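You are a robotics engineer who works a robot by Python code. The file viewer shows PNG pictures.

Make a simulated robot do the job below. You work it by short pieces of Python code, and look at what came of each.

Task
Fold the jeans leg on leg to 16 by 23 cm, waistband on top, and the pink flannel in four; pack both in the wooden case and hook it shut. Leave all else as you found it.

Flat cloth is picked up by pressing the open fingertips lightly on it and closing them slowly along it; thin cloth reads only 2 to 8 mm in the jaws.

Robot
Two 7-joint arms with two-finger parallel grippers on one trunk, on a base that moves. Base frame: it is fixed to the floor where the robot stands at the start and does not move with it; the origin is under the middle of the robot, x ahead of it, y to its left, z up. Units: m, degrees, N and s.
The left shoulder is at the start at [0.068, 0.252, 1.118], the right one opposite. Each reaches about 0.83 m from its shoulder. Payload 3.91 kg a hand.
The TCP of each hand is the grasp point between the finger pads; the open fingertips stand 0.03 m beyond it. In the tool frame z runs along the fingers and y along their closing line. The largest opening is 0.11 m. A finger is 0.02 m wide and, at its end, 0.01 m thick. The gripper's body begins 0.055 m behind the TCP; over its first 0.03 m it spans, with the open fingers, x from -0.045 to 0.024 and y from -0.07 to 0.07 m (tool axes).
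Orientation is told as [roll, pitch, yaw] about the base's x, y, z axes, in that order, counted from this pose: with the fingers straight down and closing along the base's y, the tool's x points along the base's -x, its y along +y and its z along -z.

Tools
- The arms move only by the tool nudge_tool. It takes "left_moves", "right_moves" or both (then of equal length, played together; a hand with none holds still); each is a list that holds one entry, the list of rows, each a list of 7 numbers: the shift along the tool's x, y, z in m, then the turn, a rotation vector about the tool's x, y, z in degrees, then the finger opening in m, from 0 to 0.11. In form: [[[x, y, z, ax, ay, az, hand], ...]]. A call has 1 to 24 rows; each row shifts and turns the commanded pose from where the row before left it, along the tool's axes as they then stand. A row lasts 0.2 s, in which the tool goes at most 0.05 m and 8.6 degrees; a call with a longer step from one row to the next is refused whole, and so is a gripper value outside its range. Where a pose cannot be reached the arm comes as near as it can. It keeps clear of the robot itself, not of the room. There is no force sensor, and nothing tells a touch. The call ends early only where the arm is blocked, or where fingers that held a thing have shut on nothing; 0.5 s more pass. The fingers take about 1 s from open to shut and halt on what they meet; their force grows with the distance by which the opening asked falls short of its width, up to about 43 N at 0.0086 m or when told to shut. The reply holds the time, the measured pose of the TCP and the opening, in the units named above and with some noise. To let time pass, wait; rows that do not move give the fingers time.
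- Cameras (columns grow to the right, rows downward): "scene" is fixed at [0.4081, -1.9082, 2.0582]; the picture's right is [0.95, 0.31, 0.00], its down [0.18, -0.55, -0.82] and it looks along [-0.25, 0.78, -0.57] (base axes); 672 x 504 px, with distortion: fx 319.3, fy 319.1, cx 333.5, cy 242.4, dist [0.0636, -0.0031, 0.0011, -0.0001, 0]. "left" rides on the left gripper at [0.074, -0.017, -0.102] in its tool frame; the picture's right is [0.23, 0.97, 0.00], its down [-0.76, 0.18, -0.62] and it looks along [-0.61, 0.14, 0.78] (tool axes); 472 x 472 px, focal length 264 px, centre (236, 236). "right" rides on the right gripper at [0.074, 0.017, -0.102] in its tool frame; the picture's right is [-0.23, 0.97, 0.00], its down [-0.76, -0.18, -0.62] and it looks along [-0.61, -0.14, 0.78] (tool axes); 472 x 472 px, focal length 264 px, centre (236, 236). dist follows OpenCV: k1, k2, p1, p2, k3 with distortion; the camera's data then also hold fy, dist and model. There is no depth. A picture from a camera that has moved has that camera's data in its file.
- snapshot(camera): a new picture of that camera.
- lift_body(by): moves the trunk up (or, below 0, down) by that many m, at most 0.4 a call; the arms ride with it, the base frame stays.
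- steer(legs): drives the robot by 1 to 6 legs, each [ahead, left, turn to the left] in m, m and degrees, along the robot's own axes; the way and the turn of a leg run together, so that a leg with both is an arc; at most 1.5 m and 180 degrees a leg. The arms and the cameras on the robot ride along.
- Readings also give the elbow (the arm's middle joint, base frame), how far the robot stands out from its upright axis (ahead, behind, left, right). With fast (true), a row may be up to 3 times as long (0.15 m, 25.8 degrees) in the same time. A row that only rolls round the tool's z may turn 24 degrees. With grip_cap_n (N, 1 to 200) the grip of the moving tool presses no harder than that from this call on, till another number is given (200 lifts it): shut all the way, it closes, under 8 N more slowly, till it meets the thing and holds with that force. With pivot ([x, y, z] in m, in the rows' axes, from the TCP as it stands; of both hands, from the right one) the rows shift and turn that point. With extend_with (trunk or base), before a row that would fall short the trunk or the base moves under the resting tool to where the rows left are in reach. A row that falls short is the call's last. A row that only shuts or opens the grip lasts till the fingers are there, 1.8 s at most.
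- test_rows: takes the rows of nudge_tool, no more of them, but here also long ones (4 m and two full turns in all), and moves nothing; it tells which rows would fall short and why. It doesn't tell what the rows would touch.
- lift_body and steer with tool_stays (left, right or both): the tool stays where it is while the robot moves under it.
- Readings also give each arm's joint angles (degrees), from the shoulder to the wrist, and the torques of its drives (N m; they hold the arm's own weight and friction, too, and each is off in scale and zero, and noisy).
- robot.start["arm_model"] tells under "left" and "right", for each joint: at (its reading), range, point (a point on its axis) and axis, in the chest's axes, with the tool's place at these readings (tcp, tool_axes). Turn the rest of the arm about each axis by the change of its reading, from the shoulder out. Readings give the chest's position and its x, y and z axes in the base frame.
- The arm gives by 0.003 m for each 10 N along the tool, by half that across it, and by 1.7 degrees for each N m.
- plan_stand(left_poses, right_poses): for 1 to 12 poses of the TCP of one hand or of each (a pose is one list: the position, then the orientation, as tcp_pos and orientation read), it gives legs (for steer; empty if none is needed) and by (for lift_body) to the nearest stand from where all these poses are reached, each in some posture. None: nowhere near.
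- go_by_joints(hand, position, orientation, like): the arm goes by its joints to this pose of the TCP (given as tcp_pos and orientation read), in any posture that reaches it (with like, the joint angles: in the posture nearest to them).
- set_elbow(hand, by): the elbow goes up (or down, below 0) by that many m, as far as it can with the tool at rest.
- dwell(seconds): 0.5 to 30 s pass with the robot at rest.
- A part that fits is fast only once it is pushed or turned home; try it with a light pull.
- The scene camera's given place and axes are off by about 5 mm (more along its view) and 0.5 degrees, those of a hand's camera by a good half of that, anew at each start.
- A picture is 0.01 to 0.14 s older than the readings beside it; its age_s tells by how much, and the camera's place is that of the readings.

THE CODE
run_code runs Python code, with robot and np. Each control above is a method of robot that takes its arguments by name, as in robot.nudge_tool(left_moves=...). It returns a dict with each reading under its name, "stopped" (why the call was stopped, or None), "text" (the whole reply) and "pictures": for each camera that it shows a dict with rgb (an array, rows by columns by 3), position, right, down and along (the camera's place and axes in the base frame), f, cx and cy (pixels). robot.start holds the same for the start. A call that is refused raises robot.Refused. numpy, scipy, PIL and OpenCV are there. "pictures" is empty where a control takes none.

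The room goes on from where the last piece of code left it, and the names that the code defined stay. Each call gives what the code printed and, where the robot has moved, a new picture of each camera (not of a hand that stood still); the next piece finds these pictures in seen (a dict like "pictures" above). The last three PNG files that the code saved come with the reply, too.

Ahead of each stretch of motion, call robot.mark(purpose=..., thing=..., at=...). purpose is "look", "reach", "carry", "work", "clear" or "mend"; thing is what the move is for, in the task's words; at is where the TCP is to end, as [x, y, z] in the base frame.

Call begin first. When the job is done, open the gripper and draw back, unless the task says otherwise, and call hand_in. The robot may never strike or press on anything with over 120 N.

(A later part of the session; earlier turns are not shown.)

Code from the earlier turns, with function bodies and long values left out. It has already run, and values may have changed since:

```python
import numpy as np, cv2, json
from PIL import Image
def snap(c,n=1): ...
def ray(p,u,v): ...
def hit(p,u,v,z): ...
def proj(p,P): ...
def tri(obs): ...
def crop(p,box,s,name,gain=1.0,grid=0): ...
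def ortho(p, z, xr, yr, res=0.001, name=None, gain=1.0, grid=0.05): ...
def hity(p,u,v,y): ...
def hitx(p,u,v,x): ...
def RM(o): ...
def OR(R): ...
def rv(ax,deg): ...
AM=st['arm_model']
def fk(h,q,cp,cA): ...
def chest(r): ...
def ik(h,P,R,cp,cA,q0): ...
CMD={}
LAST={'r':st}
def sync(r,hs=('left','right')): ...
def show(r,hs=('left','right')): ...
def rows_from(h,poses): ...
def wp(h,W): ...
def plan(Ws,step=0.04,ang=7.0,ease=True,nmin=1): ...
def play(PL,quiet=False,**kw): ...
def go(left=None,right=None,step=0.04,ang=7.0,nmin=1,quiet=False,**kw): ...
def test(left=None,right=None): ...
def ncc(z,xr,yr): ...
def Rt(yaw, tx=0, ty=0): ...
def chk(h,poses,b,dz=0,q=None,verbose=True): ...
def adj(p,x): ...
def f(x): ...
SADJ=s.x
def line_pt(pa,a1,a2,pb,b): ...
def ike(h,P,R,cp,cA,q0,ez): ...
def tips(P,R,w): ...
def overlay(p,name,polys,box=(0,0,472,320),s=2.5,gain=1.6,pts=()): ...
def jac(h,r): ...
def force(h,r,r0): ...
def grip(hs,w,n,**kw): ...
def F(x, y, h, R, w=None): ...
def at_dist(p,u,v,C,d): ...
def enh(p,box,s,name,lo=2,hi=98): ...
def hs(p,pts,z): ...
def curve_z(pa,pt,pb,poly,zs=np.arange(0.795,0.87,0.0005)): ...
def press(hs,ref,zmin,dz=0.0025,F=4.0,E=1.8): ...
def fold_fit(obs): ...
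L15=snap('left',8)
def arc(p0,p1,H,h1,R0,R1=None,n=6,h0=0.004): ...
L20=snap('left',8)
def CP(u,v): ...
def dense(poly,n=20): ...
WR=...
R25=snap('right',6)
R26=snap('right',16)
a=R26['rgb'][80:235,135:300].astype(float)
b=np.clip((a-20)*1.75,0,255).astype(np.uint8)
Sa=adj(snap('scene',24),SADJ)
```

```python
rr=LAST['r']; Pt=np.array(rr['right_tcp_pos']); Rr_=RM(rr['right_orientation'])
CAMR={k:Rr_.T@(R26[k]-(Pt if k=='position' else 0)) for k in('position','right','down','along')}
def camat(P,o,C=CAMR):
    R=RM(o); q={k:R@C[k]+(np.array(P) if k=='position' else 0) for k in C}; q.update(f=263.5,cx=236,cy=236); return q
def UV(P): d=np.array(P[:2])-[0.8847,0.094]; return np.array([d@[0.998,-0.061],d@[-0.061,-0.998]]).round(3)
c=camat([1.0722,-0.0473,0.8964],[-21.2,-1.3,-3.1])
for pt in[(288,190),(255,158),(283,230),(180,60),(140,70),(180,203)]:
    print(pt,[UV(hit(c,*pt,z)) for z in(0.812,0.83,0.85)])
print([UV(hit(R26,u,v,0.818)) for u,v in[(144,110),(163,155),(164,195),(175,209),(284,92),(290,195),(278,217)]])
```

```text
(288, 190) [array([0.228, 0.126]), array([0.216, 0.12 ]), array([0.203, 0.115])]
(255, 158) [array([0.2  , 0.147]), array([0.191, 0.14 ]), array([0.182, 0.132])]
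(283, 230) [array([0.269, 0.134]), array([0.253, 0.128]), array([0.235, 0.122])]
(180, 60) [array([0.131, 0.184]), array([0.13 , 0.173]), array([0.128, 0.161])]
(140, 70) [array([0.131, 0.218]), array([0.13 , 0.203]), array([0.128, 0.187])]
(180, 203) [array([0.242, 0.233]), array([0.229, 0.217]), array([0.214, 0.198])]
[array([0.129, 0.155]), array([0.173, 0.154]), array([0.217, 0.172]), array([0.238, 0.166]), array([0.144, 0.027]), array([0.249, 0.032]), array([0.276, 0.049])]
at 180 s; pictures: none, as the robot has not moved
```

```python
robot.mark(purpose='reach',thing='folded jeans',at=[0.99,0.085,0.985])
r=go(right=[([0.995,0.085,0.985],Rt(-3.5,0,0),0.075)],step=0.03,quiet=True)
R27=snap('right',16)
def hmap(pa,pb,xr,yr,zs,res=0.0006,win=0.006,off=(0,0)):
    sc=[]
    for z in zs:
        a=ortho(pa,z,xr,yr,res,grid=0).astype(np.float32).mean(2); b=ortho(pb,z,(xr[0]+off[0],xr[1]+off[0]),(yr[0]+off[1],yr[1]+off[1]),res,grid=0).astype(np.float32).mean(2)
        n=min(a.shape[0],b.shape[0]),min(a.shape[1],b.shape[1]); a=a[:n[0],:n[1]]; b=b[:n[0],:n[1]]
        G=lambda x,s: cv2.GaussianBlur(x,(0,0),s)
        a=G(a,1)-G(a,5); b=G(b,1)-G(b,5); s=win/res
        sc.append(G(a*b,s)/np.sqrt(G(a*a,s)*G(b*b,s)+1e-6))
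    sc=np.array(sc); return np.array(zs)[sc.argmax(0)],sc.max(0)
zs=np.arange(0.80,0.86,0.001)
best=None
for ox in(-0.002,-0.001,0,0.001,0.002):
    H,C=hmap(R26,R27,(0.98,1.17),(-0.11,0.08),zs,off=(ox,ox*0.6)); m=C[60:250,50:250].mean(); print(ox,m)
    if best is None or m>best[0]: best=(m,H,C)
_,H,C=best
np.set_printoptions(linewidth=200)
print(((H[10::20,10::20]-0.8)*1000).round().astype(int)); print((C[10::20,10::20]*10).round().astype(int))
crop(R27,(40,60,300,280),4,'a.png',1.6,20)
```

```text
-0.002 0.3082727
-0.001 0.3814984
0 0.4863912
0.001 0.4198568
0.002 0.3074337
[[42 30 33 13 20 22 20 33 32 31 29 29 28 53 53 37]
 [47  6  8 14 22 22 20 19 16 13 38 39  6  3 23 41]
 [ 3  4 15 16 26 24 22 19 18 18 17 13  8  9 13 42]
 [40  4 16 16 28 29 26 23 21 21 21 42 39 55 32 53]
 [ 3  4 15 15 32 30 26 24 25 26  5  5  5 53 33 20]
 [ 3  7 18 18 31 27 24 24 25 27  7  8  8 59 59 55]
 [ 0 35 22 22 31 25 23 23 28 32 48 21 18 19 23 59]
 [37 36 22 22 32 25 23 39  7 59 10 49 24 19 18 12]
 [38 18 18 19 32 25 22 38 15 15 16 26 22 20 18  7]
 [38 18 18 17 33 25 23 19 53 26 26 25 20 19 14  4]
 [39 18 18 35 35 28 24 24  4 26 26 22 20 19 11  3]
 [47 19 18 34 34 33 30 28 26 28 31 18 18 16  8  3]
 [47 17 14 10 41 39 36 34 34 37 39 14 19 18  7  3]
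 [43 14 13 10 10 11 10  9  8  7 13 16 15 57  6  3]
 [43  5  5  4  5  5  9  9  8  8 14 16 12  7  3  3]
 [41  3  4  6  6  5  3  4  4  4  3  3  3  2  3  4]]
[[ 2  4  8  9  9  9  9  9  9  9  9  9  6  1  4  4]
 [ 3  6  7  8  8  9  9  6  6  6  6  6  3  1  1  5]
 [ 1  6  7  8  4  7  8  8  9  9  6  2  1  1  1  2]
 [ 2  7  9  9  7  7  7  7  8  7  4  1  1  1  1  2]
 [ 3  7  9  8  8  8  8  8  7  5  3  2  1  2  2  2]
 [ 1  3  7  7  8  7  8  6  3  2  1  1  3  2  2  4]
 [ 2  1  9  8  7  7  8  3  1  1  1  1  3  0  0  2]
 [ 6  3  9  7  6  7  7  1  2  1  0  1  3  5  4  3]
 [ 7  4  9  6  7  6  6  2  1  2  1  2  7  9  8  7]
 [ 6  6  9  4  6  6  5  2  2  2  3  5  9  9  7  9]
 [ 6  6  9  6  7  5  5  2  1  2  4  7  9  9  7  9]
 [ 4  7  7  6  7  7  5  3  2  4  3  2  6  6  7 10]
 [ 4  7  8  9  6  5  5  5  6  7  4  3  6  6  7 10]
 [ 5  4  8  9  9  9  8  9  9  9  8  7  8  8  8 10]
 [ 4  7  9  9  9  9  9  9 10  9  8  8  8  8  9  9]
 [ 4  7  9  9  9  9  8  8  9  9  9  9  9  9  9 10]]
at 182 s; pictures: scene, right, a.png
```

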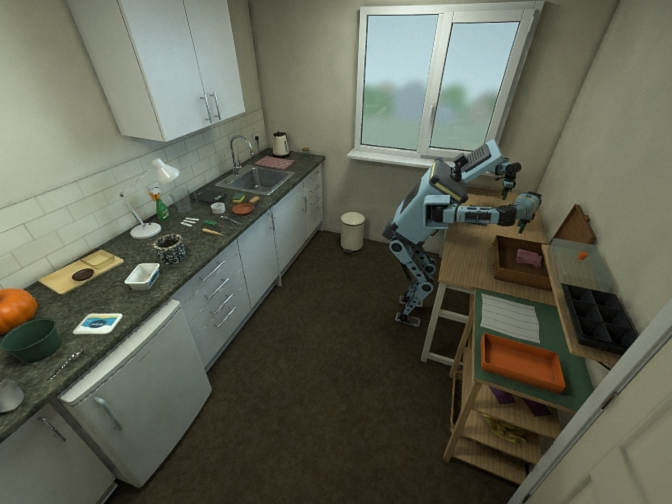

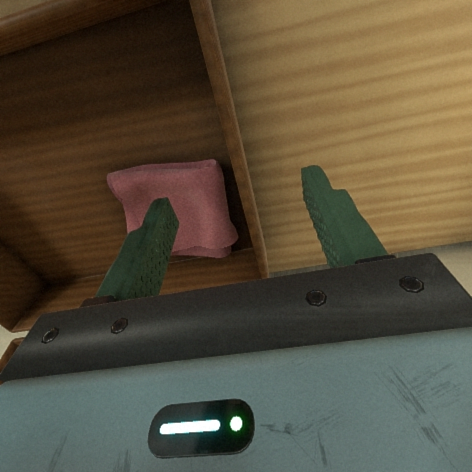

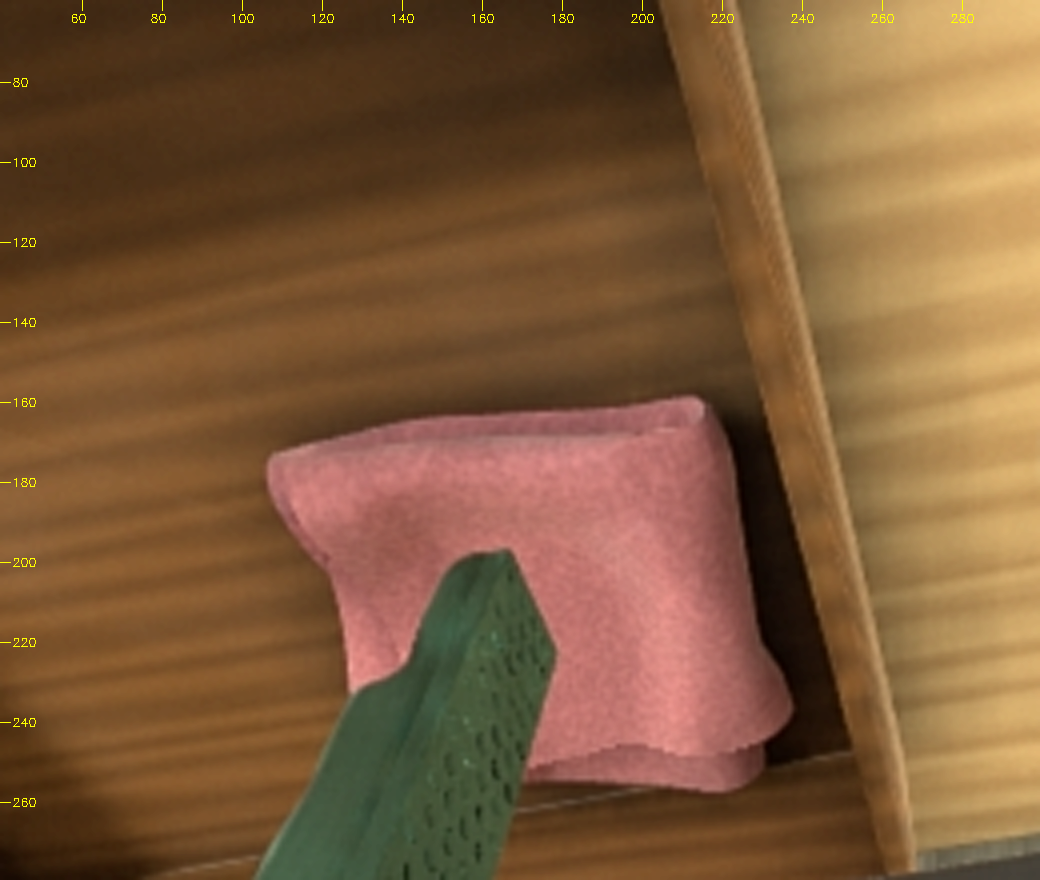

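```python
S=snap('scene',4); L=snap('left',3); R=snap('right',3)
from PIL import Image
Image.fromarray(S['rgb'].astype(np.uint8)).resize((1344,1008),Image.LANCZOS).save('S.png')
Image.fromarray(L['rgb'].astype(np.uint8)).resize((944,944),Image.LANCZOS).save('L.png')
Image.fromarray(R['rgb'].astype(np.uint8)).resize((944,944),Image.LANCZOS).save('R.png')
print(CMD)
```

```text
{'left': [array([0.9195, 0.4385, 1.0274]), array([[-0.99999238,  0.00348454, -0.00175749],
       [ 0.00349065,  0.99998784, -0.00348454],
       [ 0.00174533, -0.00349065, -0.99999238]]), np.float64(0.06)], 'right': [array([0.995, 0.085, 0.985]), array([[-9.98134798e-01,  6.10485395e-02,  2.37306836e-19],
       [ 6.10485395e-02,  9.98134798e-01, -3.77759227e-18],
       [ 4.67480702e-19,  3.75605906e-18, -1.00000000e+00]]), np.float64(0.075)]}
at 182 s; pictures: S.png, L.png, R.png
```

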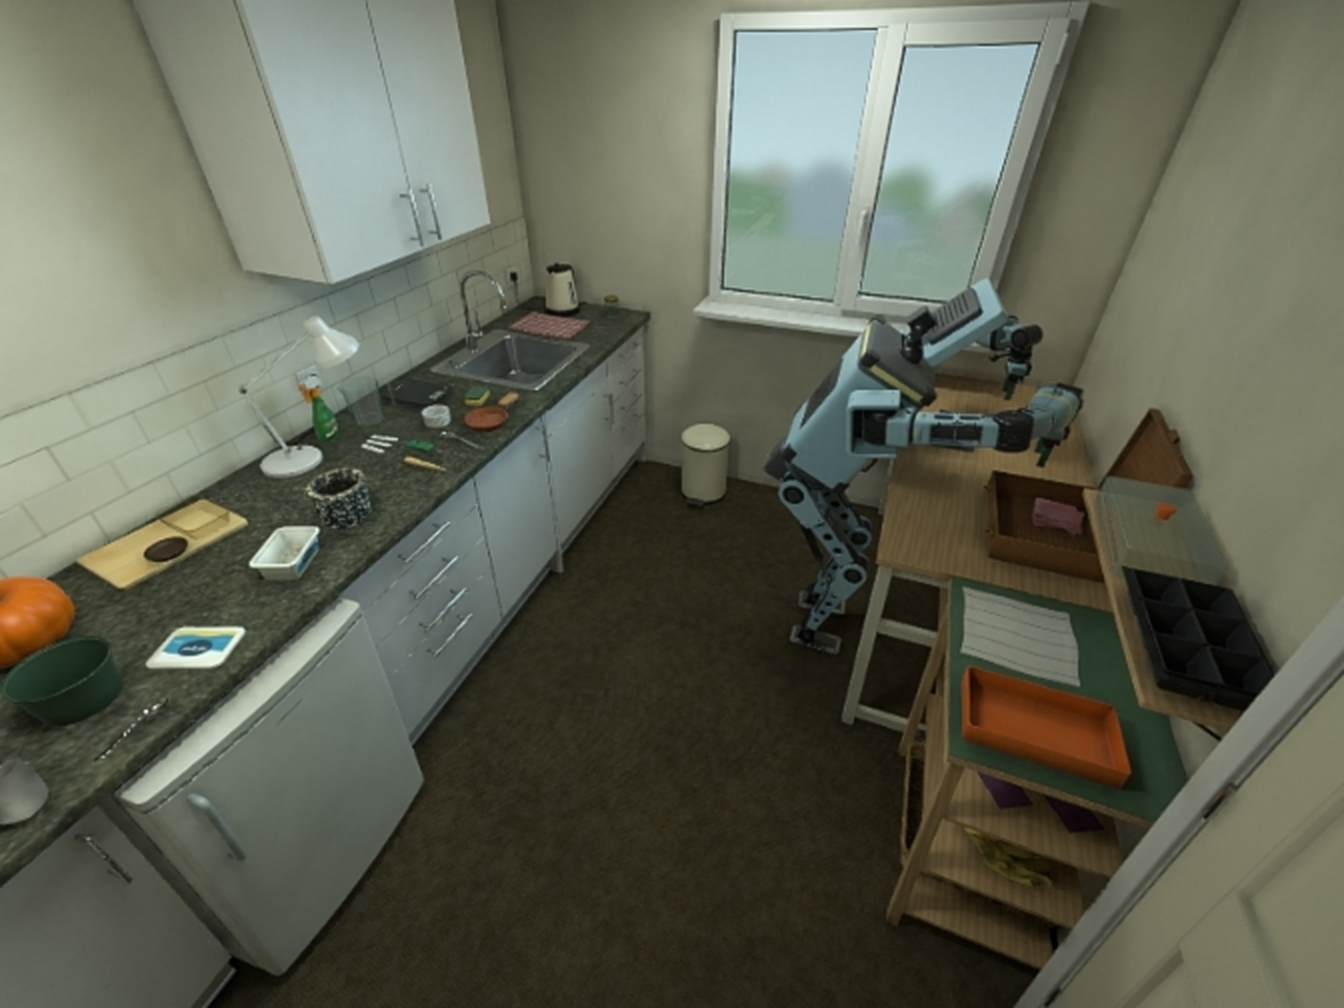

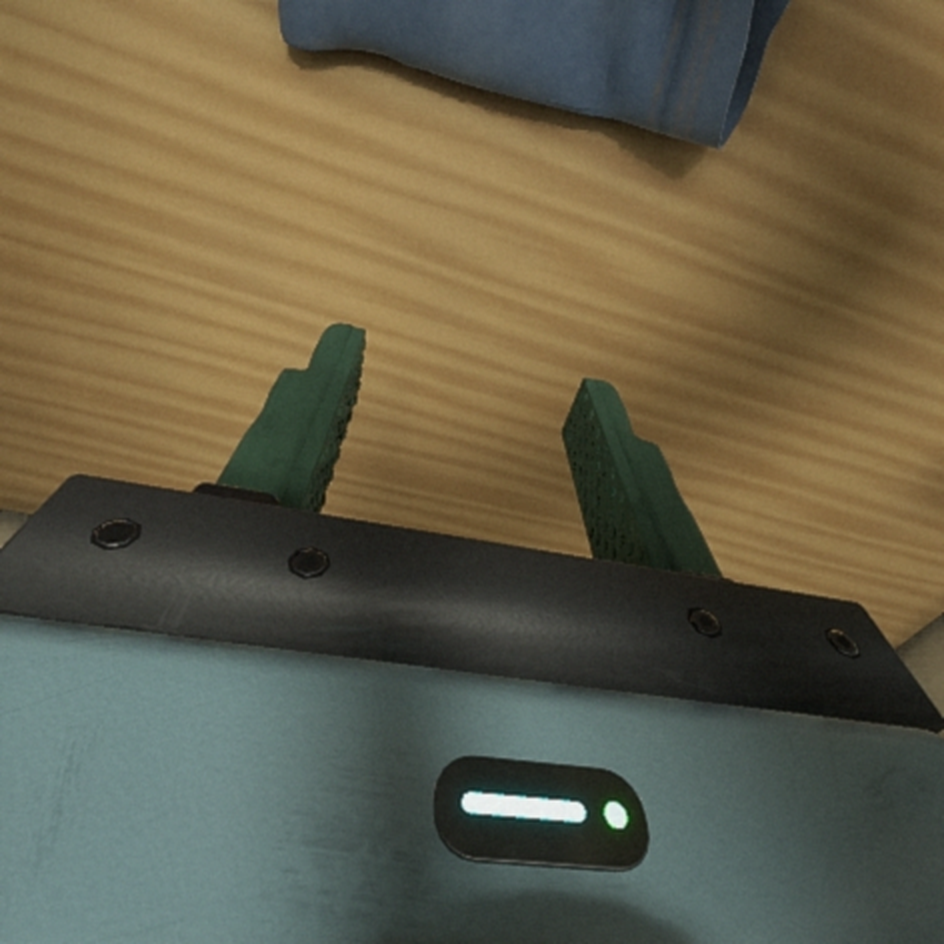

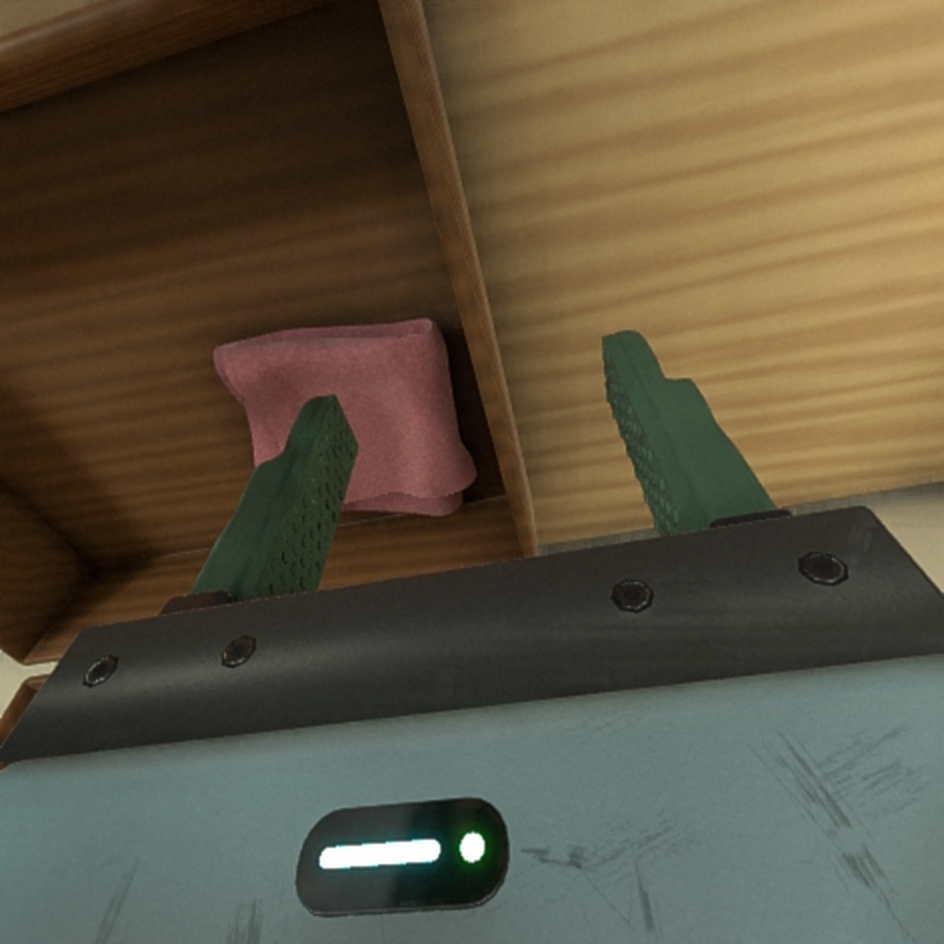

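```python
crop(L20,(0,0,472,300),2.5,'a.png',1.3,20)
o=ortho(L20,0.835,(0.62,0.92),(0.27,0.62),0.0004,'b.png',1.4)
crop(L15,(0,0,472,300),2.5,'c.png',1.3,20)
```

```text
at 182 s; pictures: a.png, b.png, c.png
```

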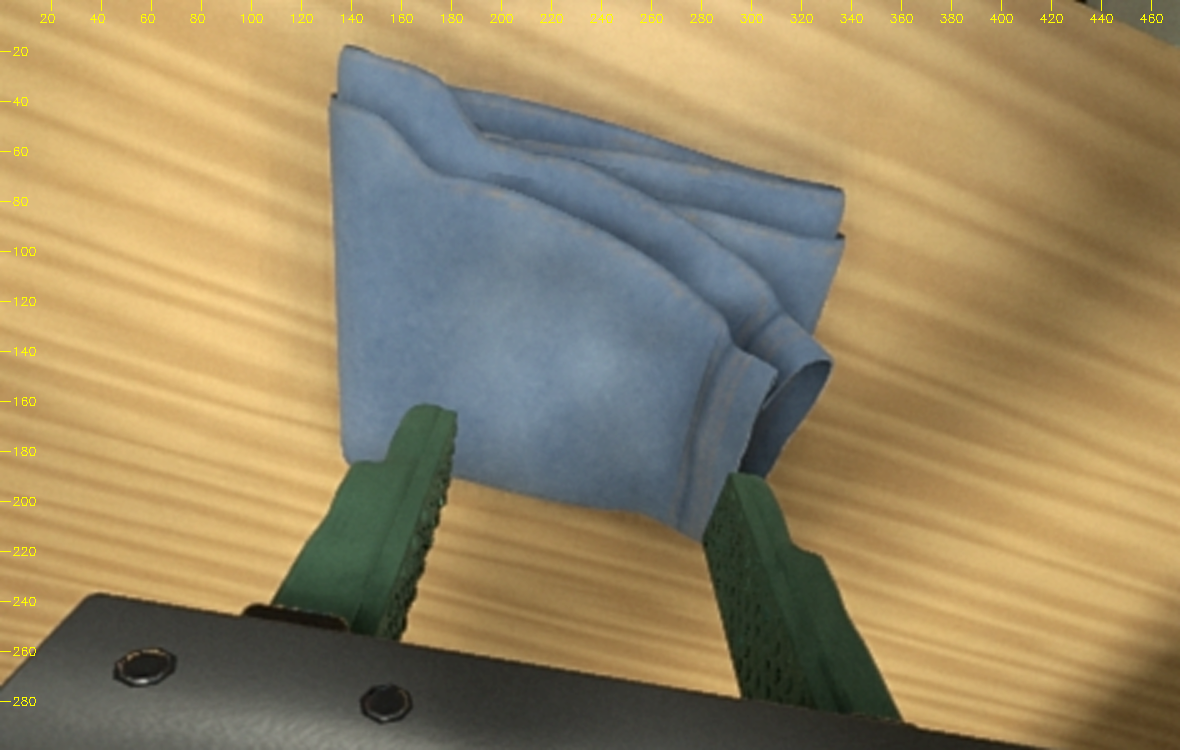

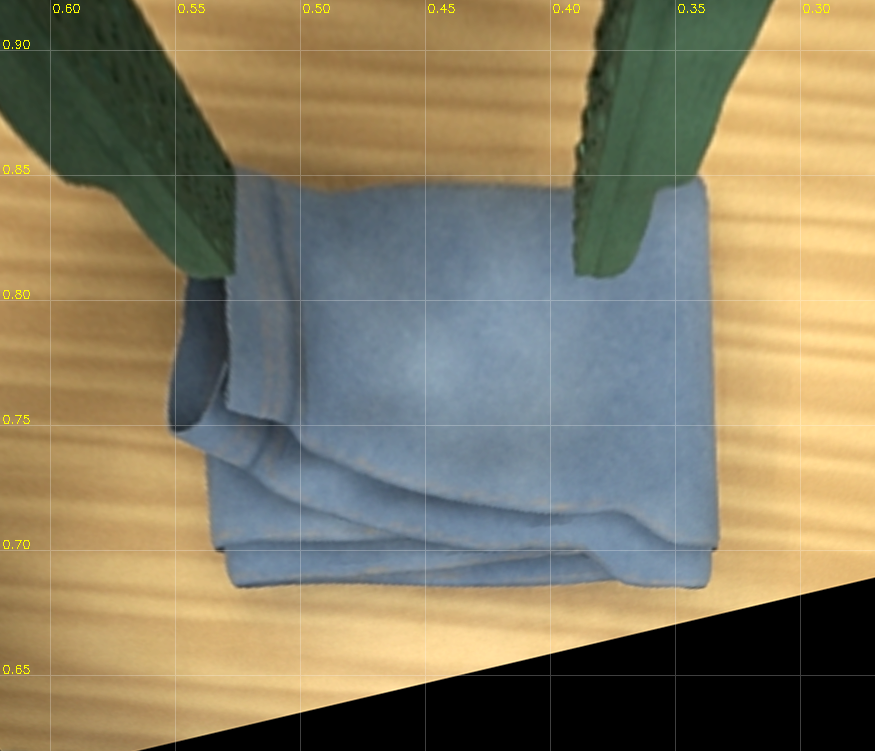

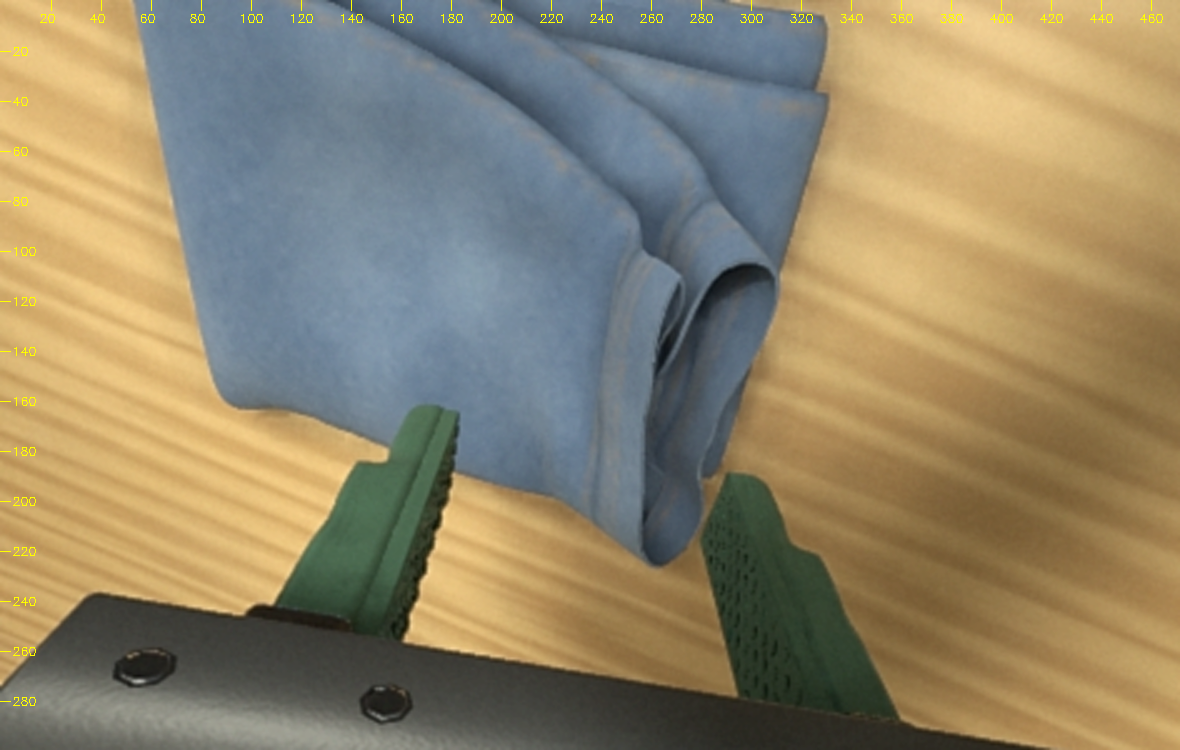

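```python
r=LAST['r']; show(r)
print(r.keys())
for b in [(0.29,0.22),(0.33,0.18),(0.36,0.2)]:
    print(b)
    chk('left',[((0.78,0.56,0.93),Rt(0,0,-15)),((0.78,0.53,0.84),Rt(0,0,-20)),((0.78,0.52,0.84),Rt(0,0,-38)),((0.78,0.52,1.02),Rt(0,0,-30))],b)
    chk('right',[((0.78,0.32,0.93),Rt(0,0,15)),((0.78,0.35,0.84),Rt(0,0,20)),((0.78,0.36,0.84),Rt(0,0,38)),((0.78,0.36,1.02),Rt(0,0,30))],b)
print(AM['left']['range'],AM['right']['range'])
```

```text
left [0.9191, 0.4382, 1.0279] [-0.2, 0.1, -0.2] w 0.0606 err mm [-0.4 -0.3  0.5] q [126.4, 60.7, -84.1, 104.3, 97.5, -101.6, 44.6] elb [0.6851, 0.629, 1.152] tq [10.12, -1.04, 6.19, -0.31, -0.05, 0.22, 0.26]
right [0.9946, 0.0844, 0.985] [0.2, -0.1, -3.4] w 0.0747 err mm [-0.4 -0.6  0. ] q [127.2, 9.3, -94.7, 72.3, 99.6, -89.4, 65.8] elb [0.8261, -0.175, 1.172] tq [20.74, -0.21, 7.49, -3.1, -0.23, -0.2, 0.13]
t 181.9 stopped None base [0.4306, 0.1028, -0.2] chest [0.48, 0.102, 1.1308]
dict_keys(['stopped', 'text', 't', 'left_tcp_pos', 'left_orientation', 'left_grip_width', 'left_joint angles', 'left_joint torques', 'left_elbow', 'right_tcp_pos', 'right_orientation', 'right_grip_width', 'right_joint angles', 'right_joint torques', 'right_elbow', "right joints allow a turn about the tool's z of", 'trunk travel left (down, up)', 'robot x, y, heading', 'stands out', 'chest position', 'chest axes', 'pictures'])
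(0.29, 0.22)
left [0.78 0.56 0.93] e0.0 [114.  67. -86. 104. 101. -82.  36.] [0.52 0.77 1.11]
left [0.78 0.53 0.84] e0.0 [104.  64. -89. 102.  98. -68.  34.] [0.53 0.76 1.08]
left [0.78 0.52 0.84] e0.0 [ 97.  67. -84.  97. 117. -61.  17.] [0.51 0.77 1.06]
left [0.78 0.52 1.02] e0.0 [117.  67. -77. 102. 116. -83.  37.] [0.52 0.77 1.12]
right [0.78 0.32 0.93] e0.0 [120.   4. -92.  83.  94. -73.  79.] [ 0.69 -0.03  1.12]
right [0.78 0.35 0.84] e0.0 [110.   1. -97.  78.  88. -62.  77.] [ 0.69 -0.01  1.07]
right [0.78 0.36 0.84] e0.0 [103.   8. -92.  83.  86. -48.  72.] [ 0.68 -0.05  1.03]
right [0.78 0.36 1.02] e0.0 [122.   5. -83.  83.  99. -68.  78.] [ 0.69 -0.03  1.14]
(0.33, 0.18)
left [0.78 0.56 0.93] e0.0 [116.  77. -88. 109. 102. -82.  32.] [0.5  0.75 1.12]
left [0.78 0.53 0.84] e0.0 [106.  74. -93. 108. 100. -66.  30.] [0.52 0.74 1.09]
left [0.78 0.52 0.84] e0.0 [ 99.  75. -90. 102. 120. -60.  12.] [0.51 0.75 1.08]
left [0.78 0.52 1.02] e0.0 [119.  76. -80. 108. 119. -84.  33.] [0.51 0.75 1.13]
right [0.78 0.32 0.93] e0.0 [120.  -1. -93.  85.  93. -73.  86.] [ 0.73 -0.03  1.13]
right [0.78 0.35 0.84] e0.0 [110.  -5. -98.  79.  85. -62.  85.] [ 0.73 -0.01  1.07]
right [0.78 0.36 0.84] e0.0 [103.   3. -95.  86.  80. -46.  82.] [ 0.72 -0.06  1.03]
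right [0.78 0.36 1.02] e0.0 [122.  -1. -83.  85.  95. -67.  86.] [ 0.73 -0.04  1.15]
(0.36, 0.2)
left [0.78 0.56 0.93] e0.0 [116.  80. -89. 118. 101. -80.  37.] [0.52 0.77 1.12]
left [0.78 0.53 0.84] e0.0 [106.  76. -95. 116.  97. -64.  35.] [0.54 0.77 1.09]
left [0.78 0.52 0.84] e0.0 [100.  79. -93. 110. 118. -56.  16.] [0.52 0.77 1.09]
left [0.78 0.52 1.02] e0.0 [120.  79. -81. 116. 119. -82.  38.] [0.52 0.77 1.13]
right [0.78 0.32 0.93] e0.0 [120.   3. -92.  95.  90. -73.  93.] [ 0.76 -0.04  1.13]
right [0.78 0.35 0.84] e0.0 [110.  -1. -98.  90.  81. -62.  92.] [ 0.76 -0.02  1.07]
right [0.78 0.36 0.84] e0.0 [103.   7. -95.  95.  74. -46.  90.] [ 0.75 -0.06  1.03]
right [0.78 0.36 1.02] e0.0 [122.   3. -83.  95.  93. -67.  93.] [ 0.76 -0.04  1.14]
[[-66.0, 170.0], [-23.0, 147.0], [-147.0, 147.0], [2.0, 144.0], [-164.0, 164.0], [-115.0, 115.0], [-172.0, 172.0]] [[-66.0, 170.0], [-23.0, 147.0], [-147.0, 147.0], [2.0, 144.0], [-164.0, 164.0], [-115.0, 115.0], [-172.0, 172.0]]
at 182 s; pictures: none, as the robot has not moved
```

```python
robot.mark(purpose='reach',thing='folded jeans',at=[0.78,0.555,0.935])
r=robot.steer(legs=[[-0.12,0.065,0]]); sync(r); show(r)
test(left=[((0.78,0.555,0.935),Rt(0,0,-12),0.075)],right=[((0.80,0.26,0.97),Rt(0,0,8),0.075),((0.775,0.325,0.935),Rt(0,0,12),0.075)][1:])
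L28=snap('left',3); R28=snap('right',3)
```

```text
left [0.7987, 0.5043, 1.0276] [-0.2, 0.1, -0.3] w 0.0606 err mm [0. 0. 0.] q [126.4, 60.7, -84.1, 104.3, 97.5, -101.6, 44.6] elb [0.565, 0.6948, 1.151] tq [10.62, -1.21, 6.37, -0.45, 0.06, 0.1, 0.28]
right [0.8738, 0.1505, 0.9852] [-0.1, -0.1, -3.5] w 0.0747 err mm [0. 0. 0.] q [127.4, 9.0, -94.8, 72.1, 99.6, -89.7, 65.9] elb [0.7047, -0.1079, 1.1719] tq [20.68, -0.76, 7.8, -3.14, -0.13, -0.29, 0.03]
t 183.7 stopped None base [0.3091, 0.1691, -0.0] chest [0.359, 0.1687, 1.1305]
every row is in reach
at 184 s; pictures: scene, right, left
```

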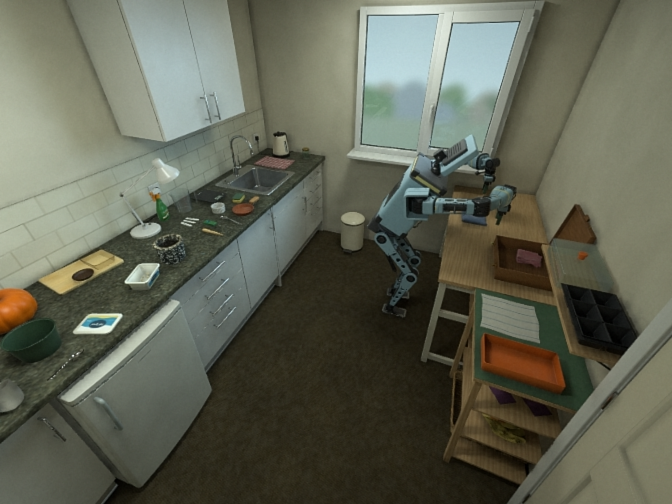

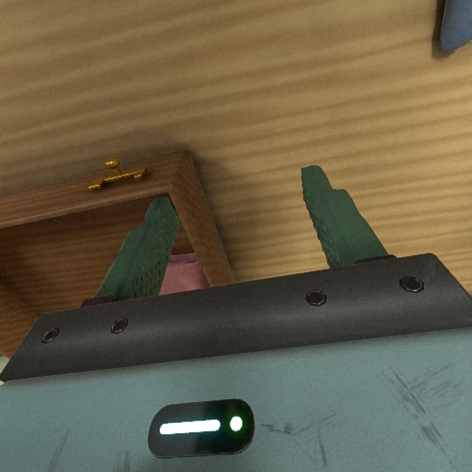

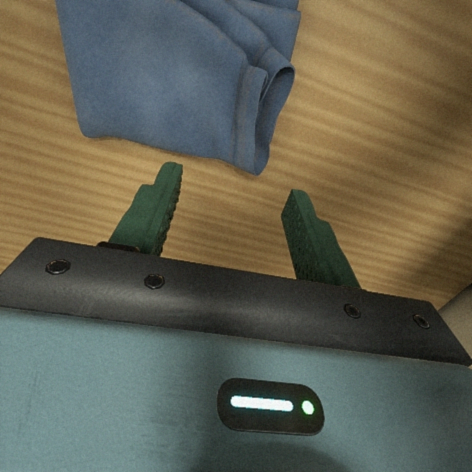

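```python
robot.mark(purpose='reach',thing='folded jeans',at=[0.78,0.56,0.925])
r=go(left=[((0.78,0.56,0.925),Rt(0,0,-20),0.085)],right=[((0.775,0.325,0.925),Rt(0,0,20),0.08)])
L29=snap('left',3); R29=snap('right',3)
crop(L29,(0,0,472,300),2.5,'a.png',1.3,20); crop(R29,(0,0,472,300),2.5,'b.png',1.3,20); crop(L28,(0,0,472,300),2.5,'c.png',1.3,20)
```

```text
left [0.7797, 0.5611, 0.9247] [-20.2, -0.2, 0.1] w 0.0858 err mm [-0.3  1.1 -0.3] q [110.2, 75.5, -83.8, 101.4, 106.0, -80.0, 24.3] elb [0.49, 0.735, 1.11] tq [8.22, 0.66, 6.4, 1.43, 0.24, 0.33, 0.33]
right [0.7741, 0.3254, 0.9252] [20.0, 0.0, 0.1] w 0.0807 err mm [-0.9  0.4  0.2] q [117.3, -2.5, -92.3, 80.5, 92.3, -67.9, 82.1] elb [0.706, -0.04, 1.1159] tq [17.94, -0.75, 8.43, -1.49, -0.12, 0.06, 0.05]
t 185.7 stopped None base [0.3089, 0.1692, -0.0] chest [0.3582, 0.1687, 1.1311]
at 186 s; pictures: scene, right, left, a.png, b.png, c.png
```

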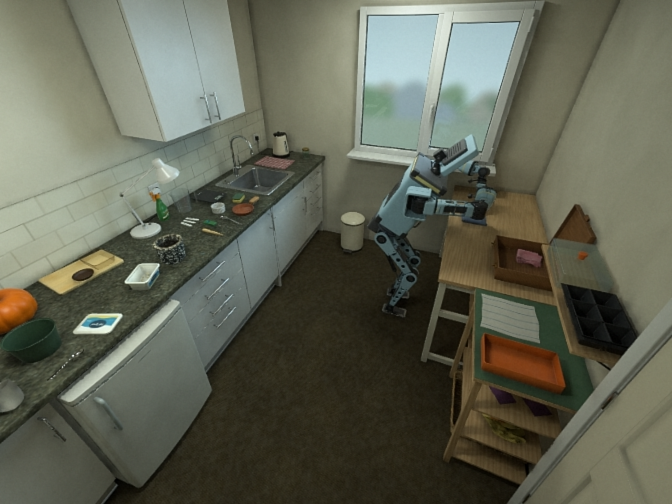

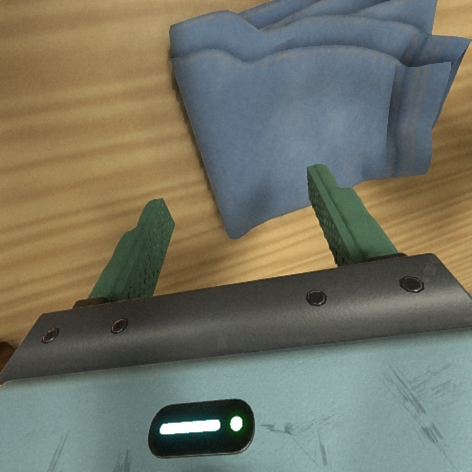

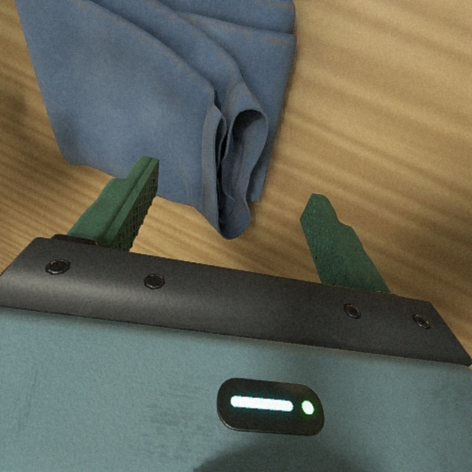

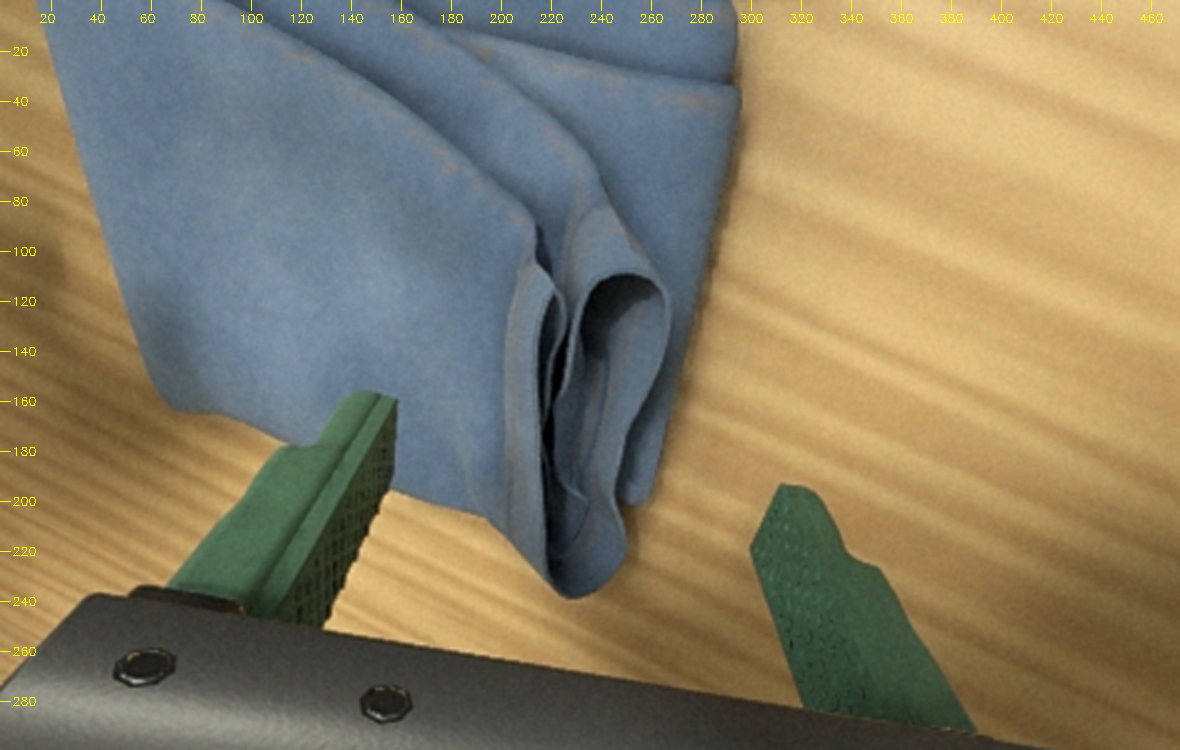

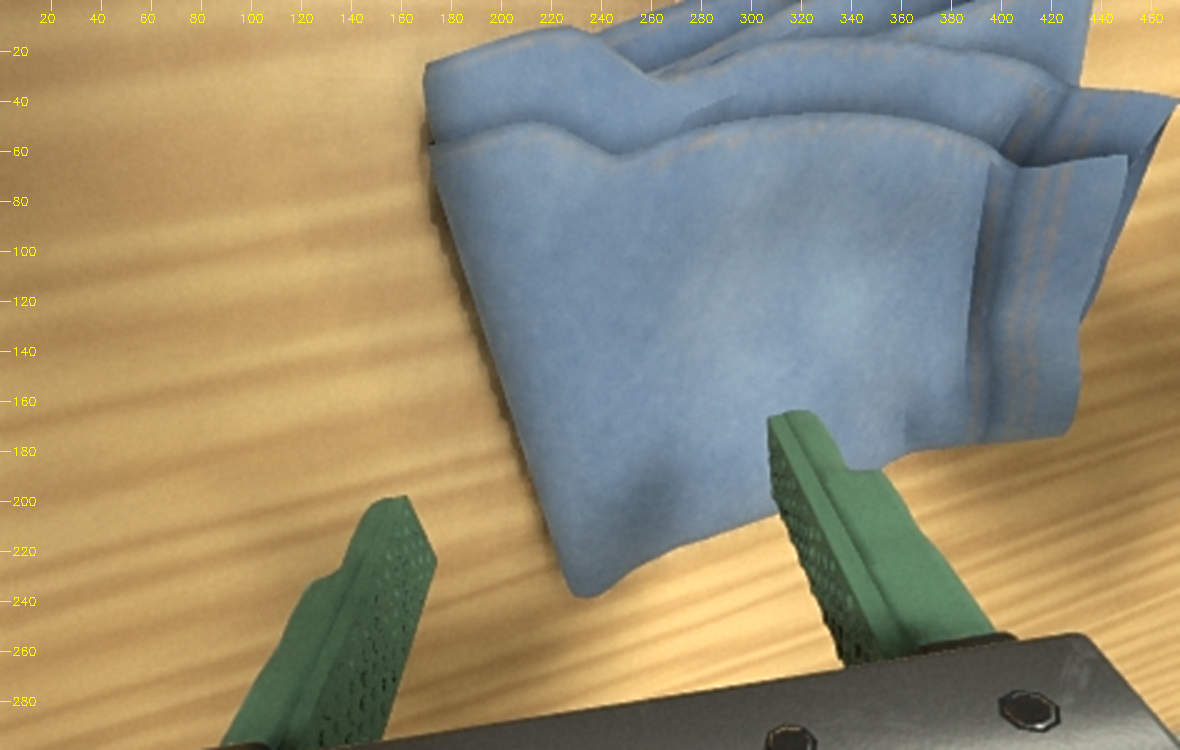

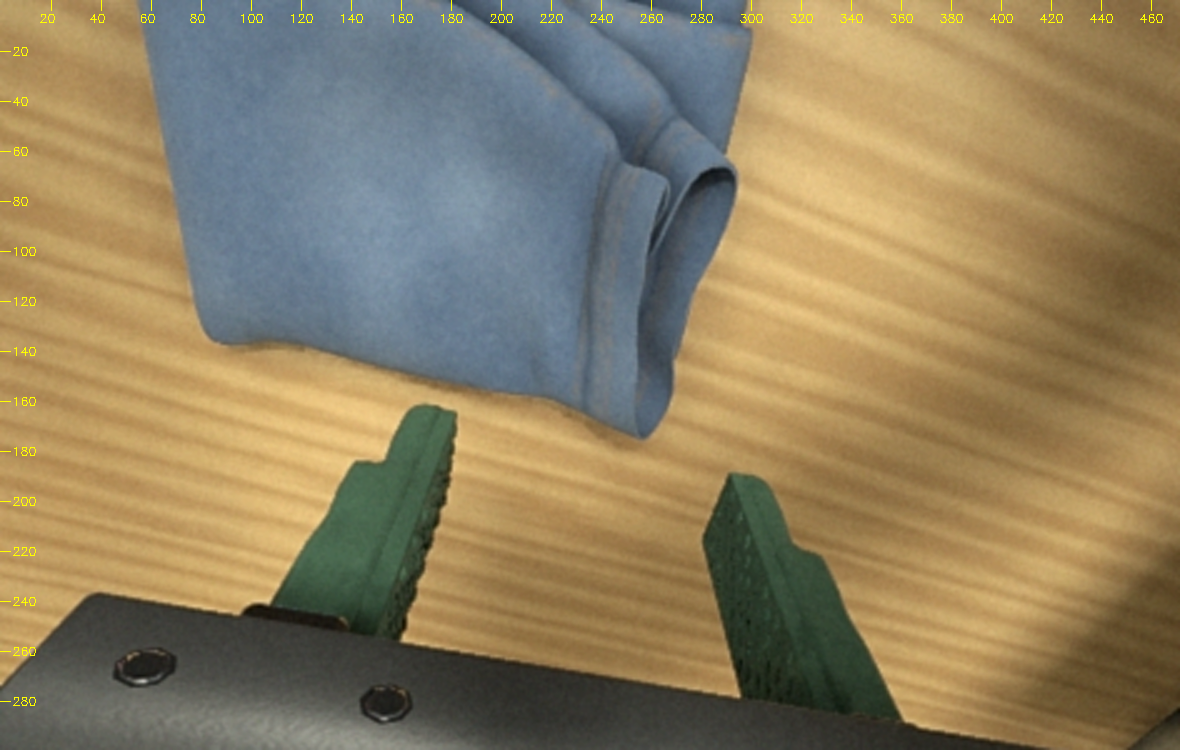

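```python
print('top band near',tri([(L29,216,109),(R29,449,61),(L28,260,68),(L20,307,146)]))
print('low band near',tri([(L29,259,111),(R29,471,38),(L28,291,67),(L20,330,143)]))
print('band far',tri([(L29,228,238),(L28,257,174),(R29,427,172)]))
print('cuff roll near',tri([(L29,295,34),(L28,300,11),(L20,336,94)]))
print('right roll near',tri([(R29,172,57),(L20,132,38)]))
print('right roll near2',tri([(R29,170,26),(L20,137,18)]))
print('right roll far',tri([(R29,232,238),(L29,68,163),(L28,85,136)]))
print('band base near',tri([(L29,213,96),(R29,405,66),(L28,247,63),(L20,292,137)]))
print('dip',tri([(R29,247,61),(L20,170,69)]))
for u,v in [(295,50),(284,100),(272,150),(260,195)]:
    print(hit(L29,u,v,0.815).round(3),hit(L29,u,v,0.825).round(3))
for u,v in [(172,60),(186,105),(202,160),(216,200),(226,232)]:
    print(hit(R29,u,v,0.818).round(3),hit(R29,u,v,0.828).round(3))
```

```text
top band near (array([0.74850729, 0.51515647, 0.86593907]), [array([-4.1, -0.1]), array([-2.6, -3.6]), array([2.3, 1.7]), array([0.5, 1.6])])
low band near (array([0.74199778, 0.54044041, 0.85933129]), [array([-2.7, -1.8]), array([-2.8, -1.1]), array([0.8, 0.8]), array([1.5, 1.8])])
band far (array([0.85025351, 0.54127781, 0.85035266]), [array([-1.9,  0.1]), array([1. , 1.6]), array([-1. , -2.2])])
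cuff roll near (array([0.70197992, 0.54131996, 0.81163162]), [array([ 0. , -0.5]), array([-0.5,  0.9]), array([ 0.4, -0.3])])
right roll near (array([0.70251426, 0.33356846, 0.83506315]), [array([-1.4, -3.1]), array([0.3, 2.3])])
right roll near2 (array([0.68787838, 0.33783429, 0.83403023]), [array([-2.2, -4.7]), array([0.5, 3.4])])
right roll far (array([0.86285581, 0.33876711, 0.81847636]), [array([0.3, 1.2]), array([-0.3, -2.2]), array([1. , 1.1])])
band base near (array([0.7488758 , 0.50336065, 0.84184047]), [array([-2.3,  2.7]), array([-1.1, -3.5]), array([0.9, 0.5]), array([0.4, 0.5])])
dip (array([0.71475953, 0.37237917, 0.85550785]), [array([-0.5, -1.7]), array([-0. ,  1.2])])
[0.71  0.545 0.815] [0.71  0.547 0.825]
[0.74  0.548 0.815] [0.738 0.55  0.825]
[0.776 0.551 0.815] [0.773 0.552 0.825]
[0.818 0.553 0.815] [0.812 0.554 0.825]
[0.706 0.336 0.818] [0.706 0.334 0.828]
[0.734 0.335 0.818] [0.732 0.334 0.828]
[0.776 0.334 0.818] [0.772 0.333 0.828]
[0.814 0.335 0.818] [0.809 0.334 0.828]
[0.852 0.335 0.818] [0.845 0.334 0.828]
at 186 s; pictures: none, as the robot has not moved
```

```python
ZH={'left':0.804,'right':0.801}
def G(h,x,yA,hA,th,w,yaw=0,z0=None):
    # pose from the inner fingertip's pad edge (yA, table+hA), lean th inward
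    s=1 if h=='right' else -1
    R=Rt(0,0,s*th); R=rv([0,0,1],yaw)@R
    A=np.array([x,yA,(ZH[h] if z0 is None else z0)+hA])
    return (A-0.03*R[:,2]-s*(w/2)*R[:,1],R,w)
def TH(hA,hB,w): return np.degrees(np.arcsin((hA-hB)/(w+0.01)))
ref=LAST['r']
wl,wr=0.078,0.074
gl=G('left',0.783,0.495,0.023,TH(0.023,0.004,wl),wl); gr=G('right',0.777,0.386,0.023,TH(0.023,0.004,wr),wr)
print(gl[0],gr[0],TH(0.023,0.004,wl))
print('band clearance pts')
gl0=G('left',0.783,0.493,0.075,15,0.083); gr0=G('right',0.777,0.384,0.07,16,0.077)
print(gl0[0],gr0[0])
# body gap between the hands
for g,s in((gl,-1),(gr,1)): print(g[0]+g[1]@np.array([0,s*0.07,-0.055]))
test(left=[gl0,gl],right=[gr0,gr])
```

```text
[0.783      0.5395574  0.84787195] [0.777      0.34317321 0.84485345] 12.468867125289623
band clearance pts
[0.783      0.54085049 0.89723678] [0.777      0.3387223  0.88922581]
[0.783      0.48308346 0.91668833]
[0.777      0.39891855 0.91426135]
every row is in reach
at 186 s; pictures: scene
```

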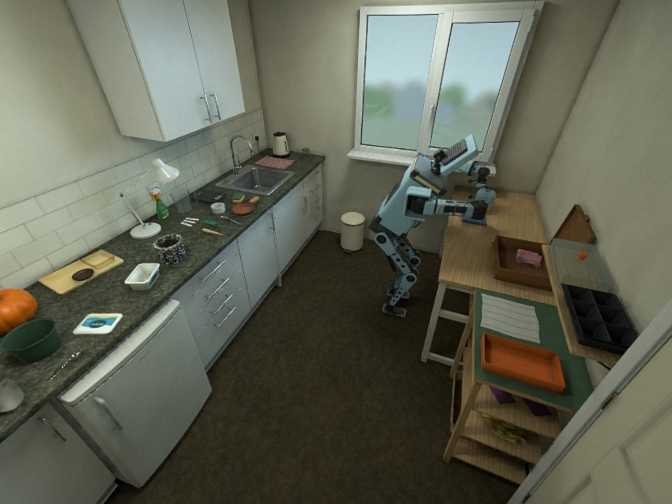

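```python
wl,wr=0.076,0.070
gl=G('left',0.783,0.496,0.024,TH(0.024,0.003,wl),wl); gr=G('right',0.777,0.383,0.025,TH(0.025,0.003,wr),wr)
gl0=G('left',0.783,0.494,0.07,15,0.08); gr0=G('right',0.777,0.382,0.066,16,0.073)
robot.mark(purpose='reach',thing='folded jeans',at=gl[0].round(3).tolist())
r=go(left=[gl0,gl],right=[gr0,gr],step=0.018)
for h in('left','right'): print(h,force(h,r,ref).round(1))
L30=snap('left',3); R30=snap('right',3)
crop(L30,(0,0,472,300),2.5,'a.png',1.3,20); crop(R30,(0,0,472,300),2.5,'b.png',1.3,20)
```

```text
left [0.7822, 0.5402, 0.8479] [-14.1, 0.1, 0.1] w 0.0762 err mm [-0.8  0.   0.1] q [105.4, 70.7, -89.7, 102.6, 95.7, -72.3, 29.8] elb [0.5131, 0.7243, 1.0909] tq [8.91, 1.94, 6.28, 2.04, 0.22, 0.2, 0.32]
right [0.7762, 0.3412, 0.8459] [16.0, 0.1, 0.3] w 0.0699 err mm [-0.8  0.1  0.7] q [111.4, -8.7, -98.5, 71.1, 89.2, -65.1, 79.2] elb [0.6969, -0.005, 1.0793] tq [17.52, -1.84, 7.57, -1.93, -0.28, -0.05, 0.13]
t 187.5 stopped None base [0.3089, 0.1692, -0.0] chest [0.3581, 0.1686, 1.1309]
left [ 3.3 -1.4 -3.3]
right [-1.  -2.6  2.8]
at 188 s; pictures: scene, right, left, a.png, b.png
```

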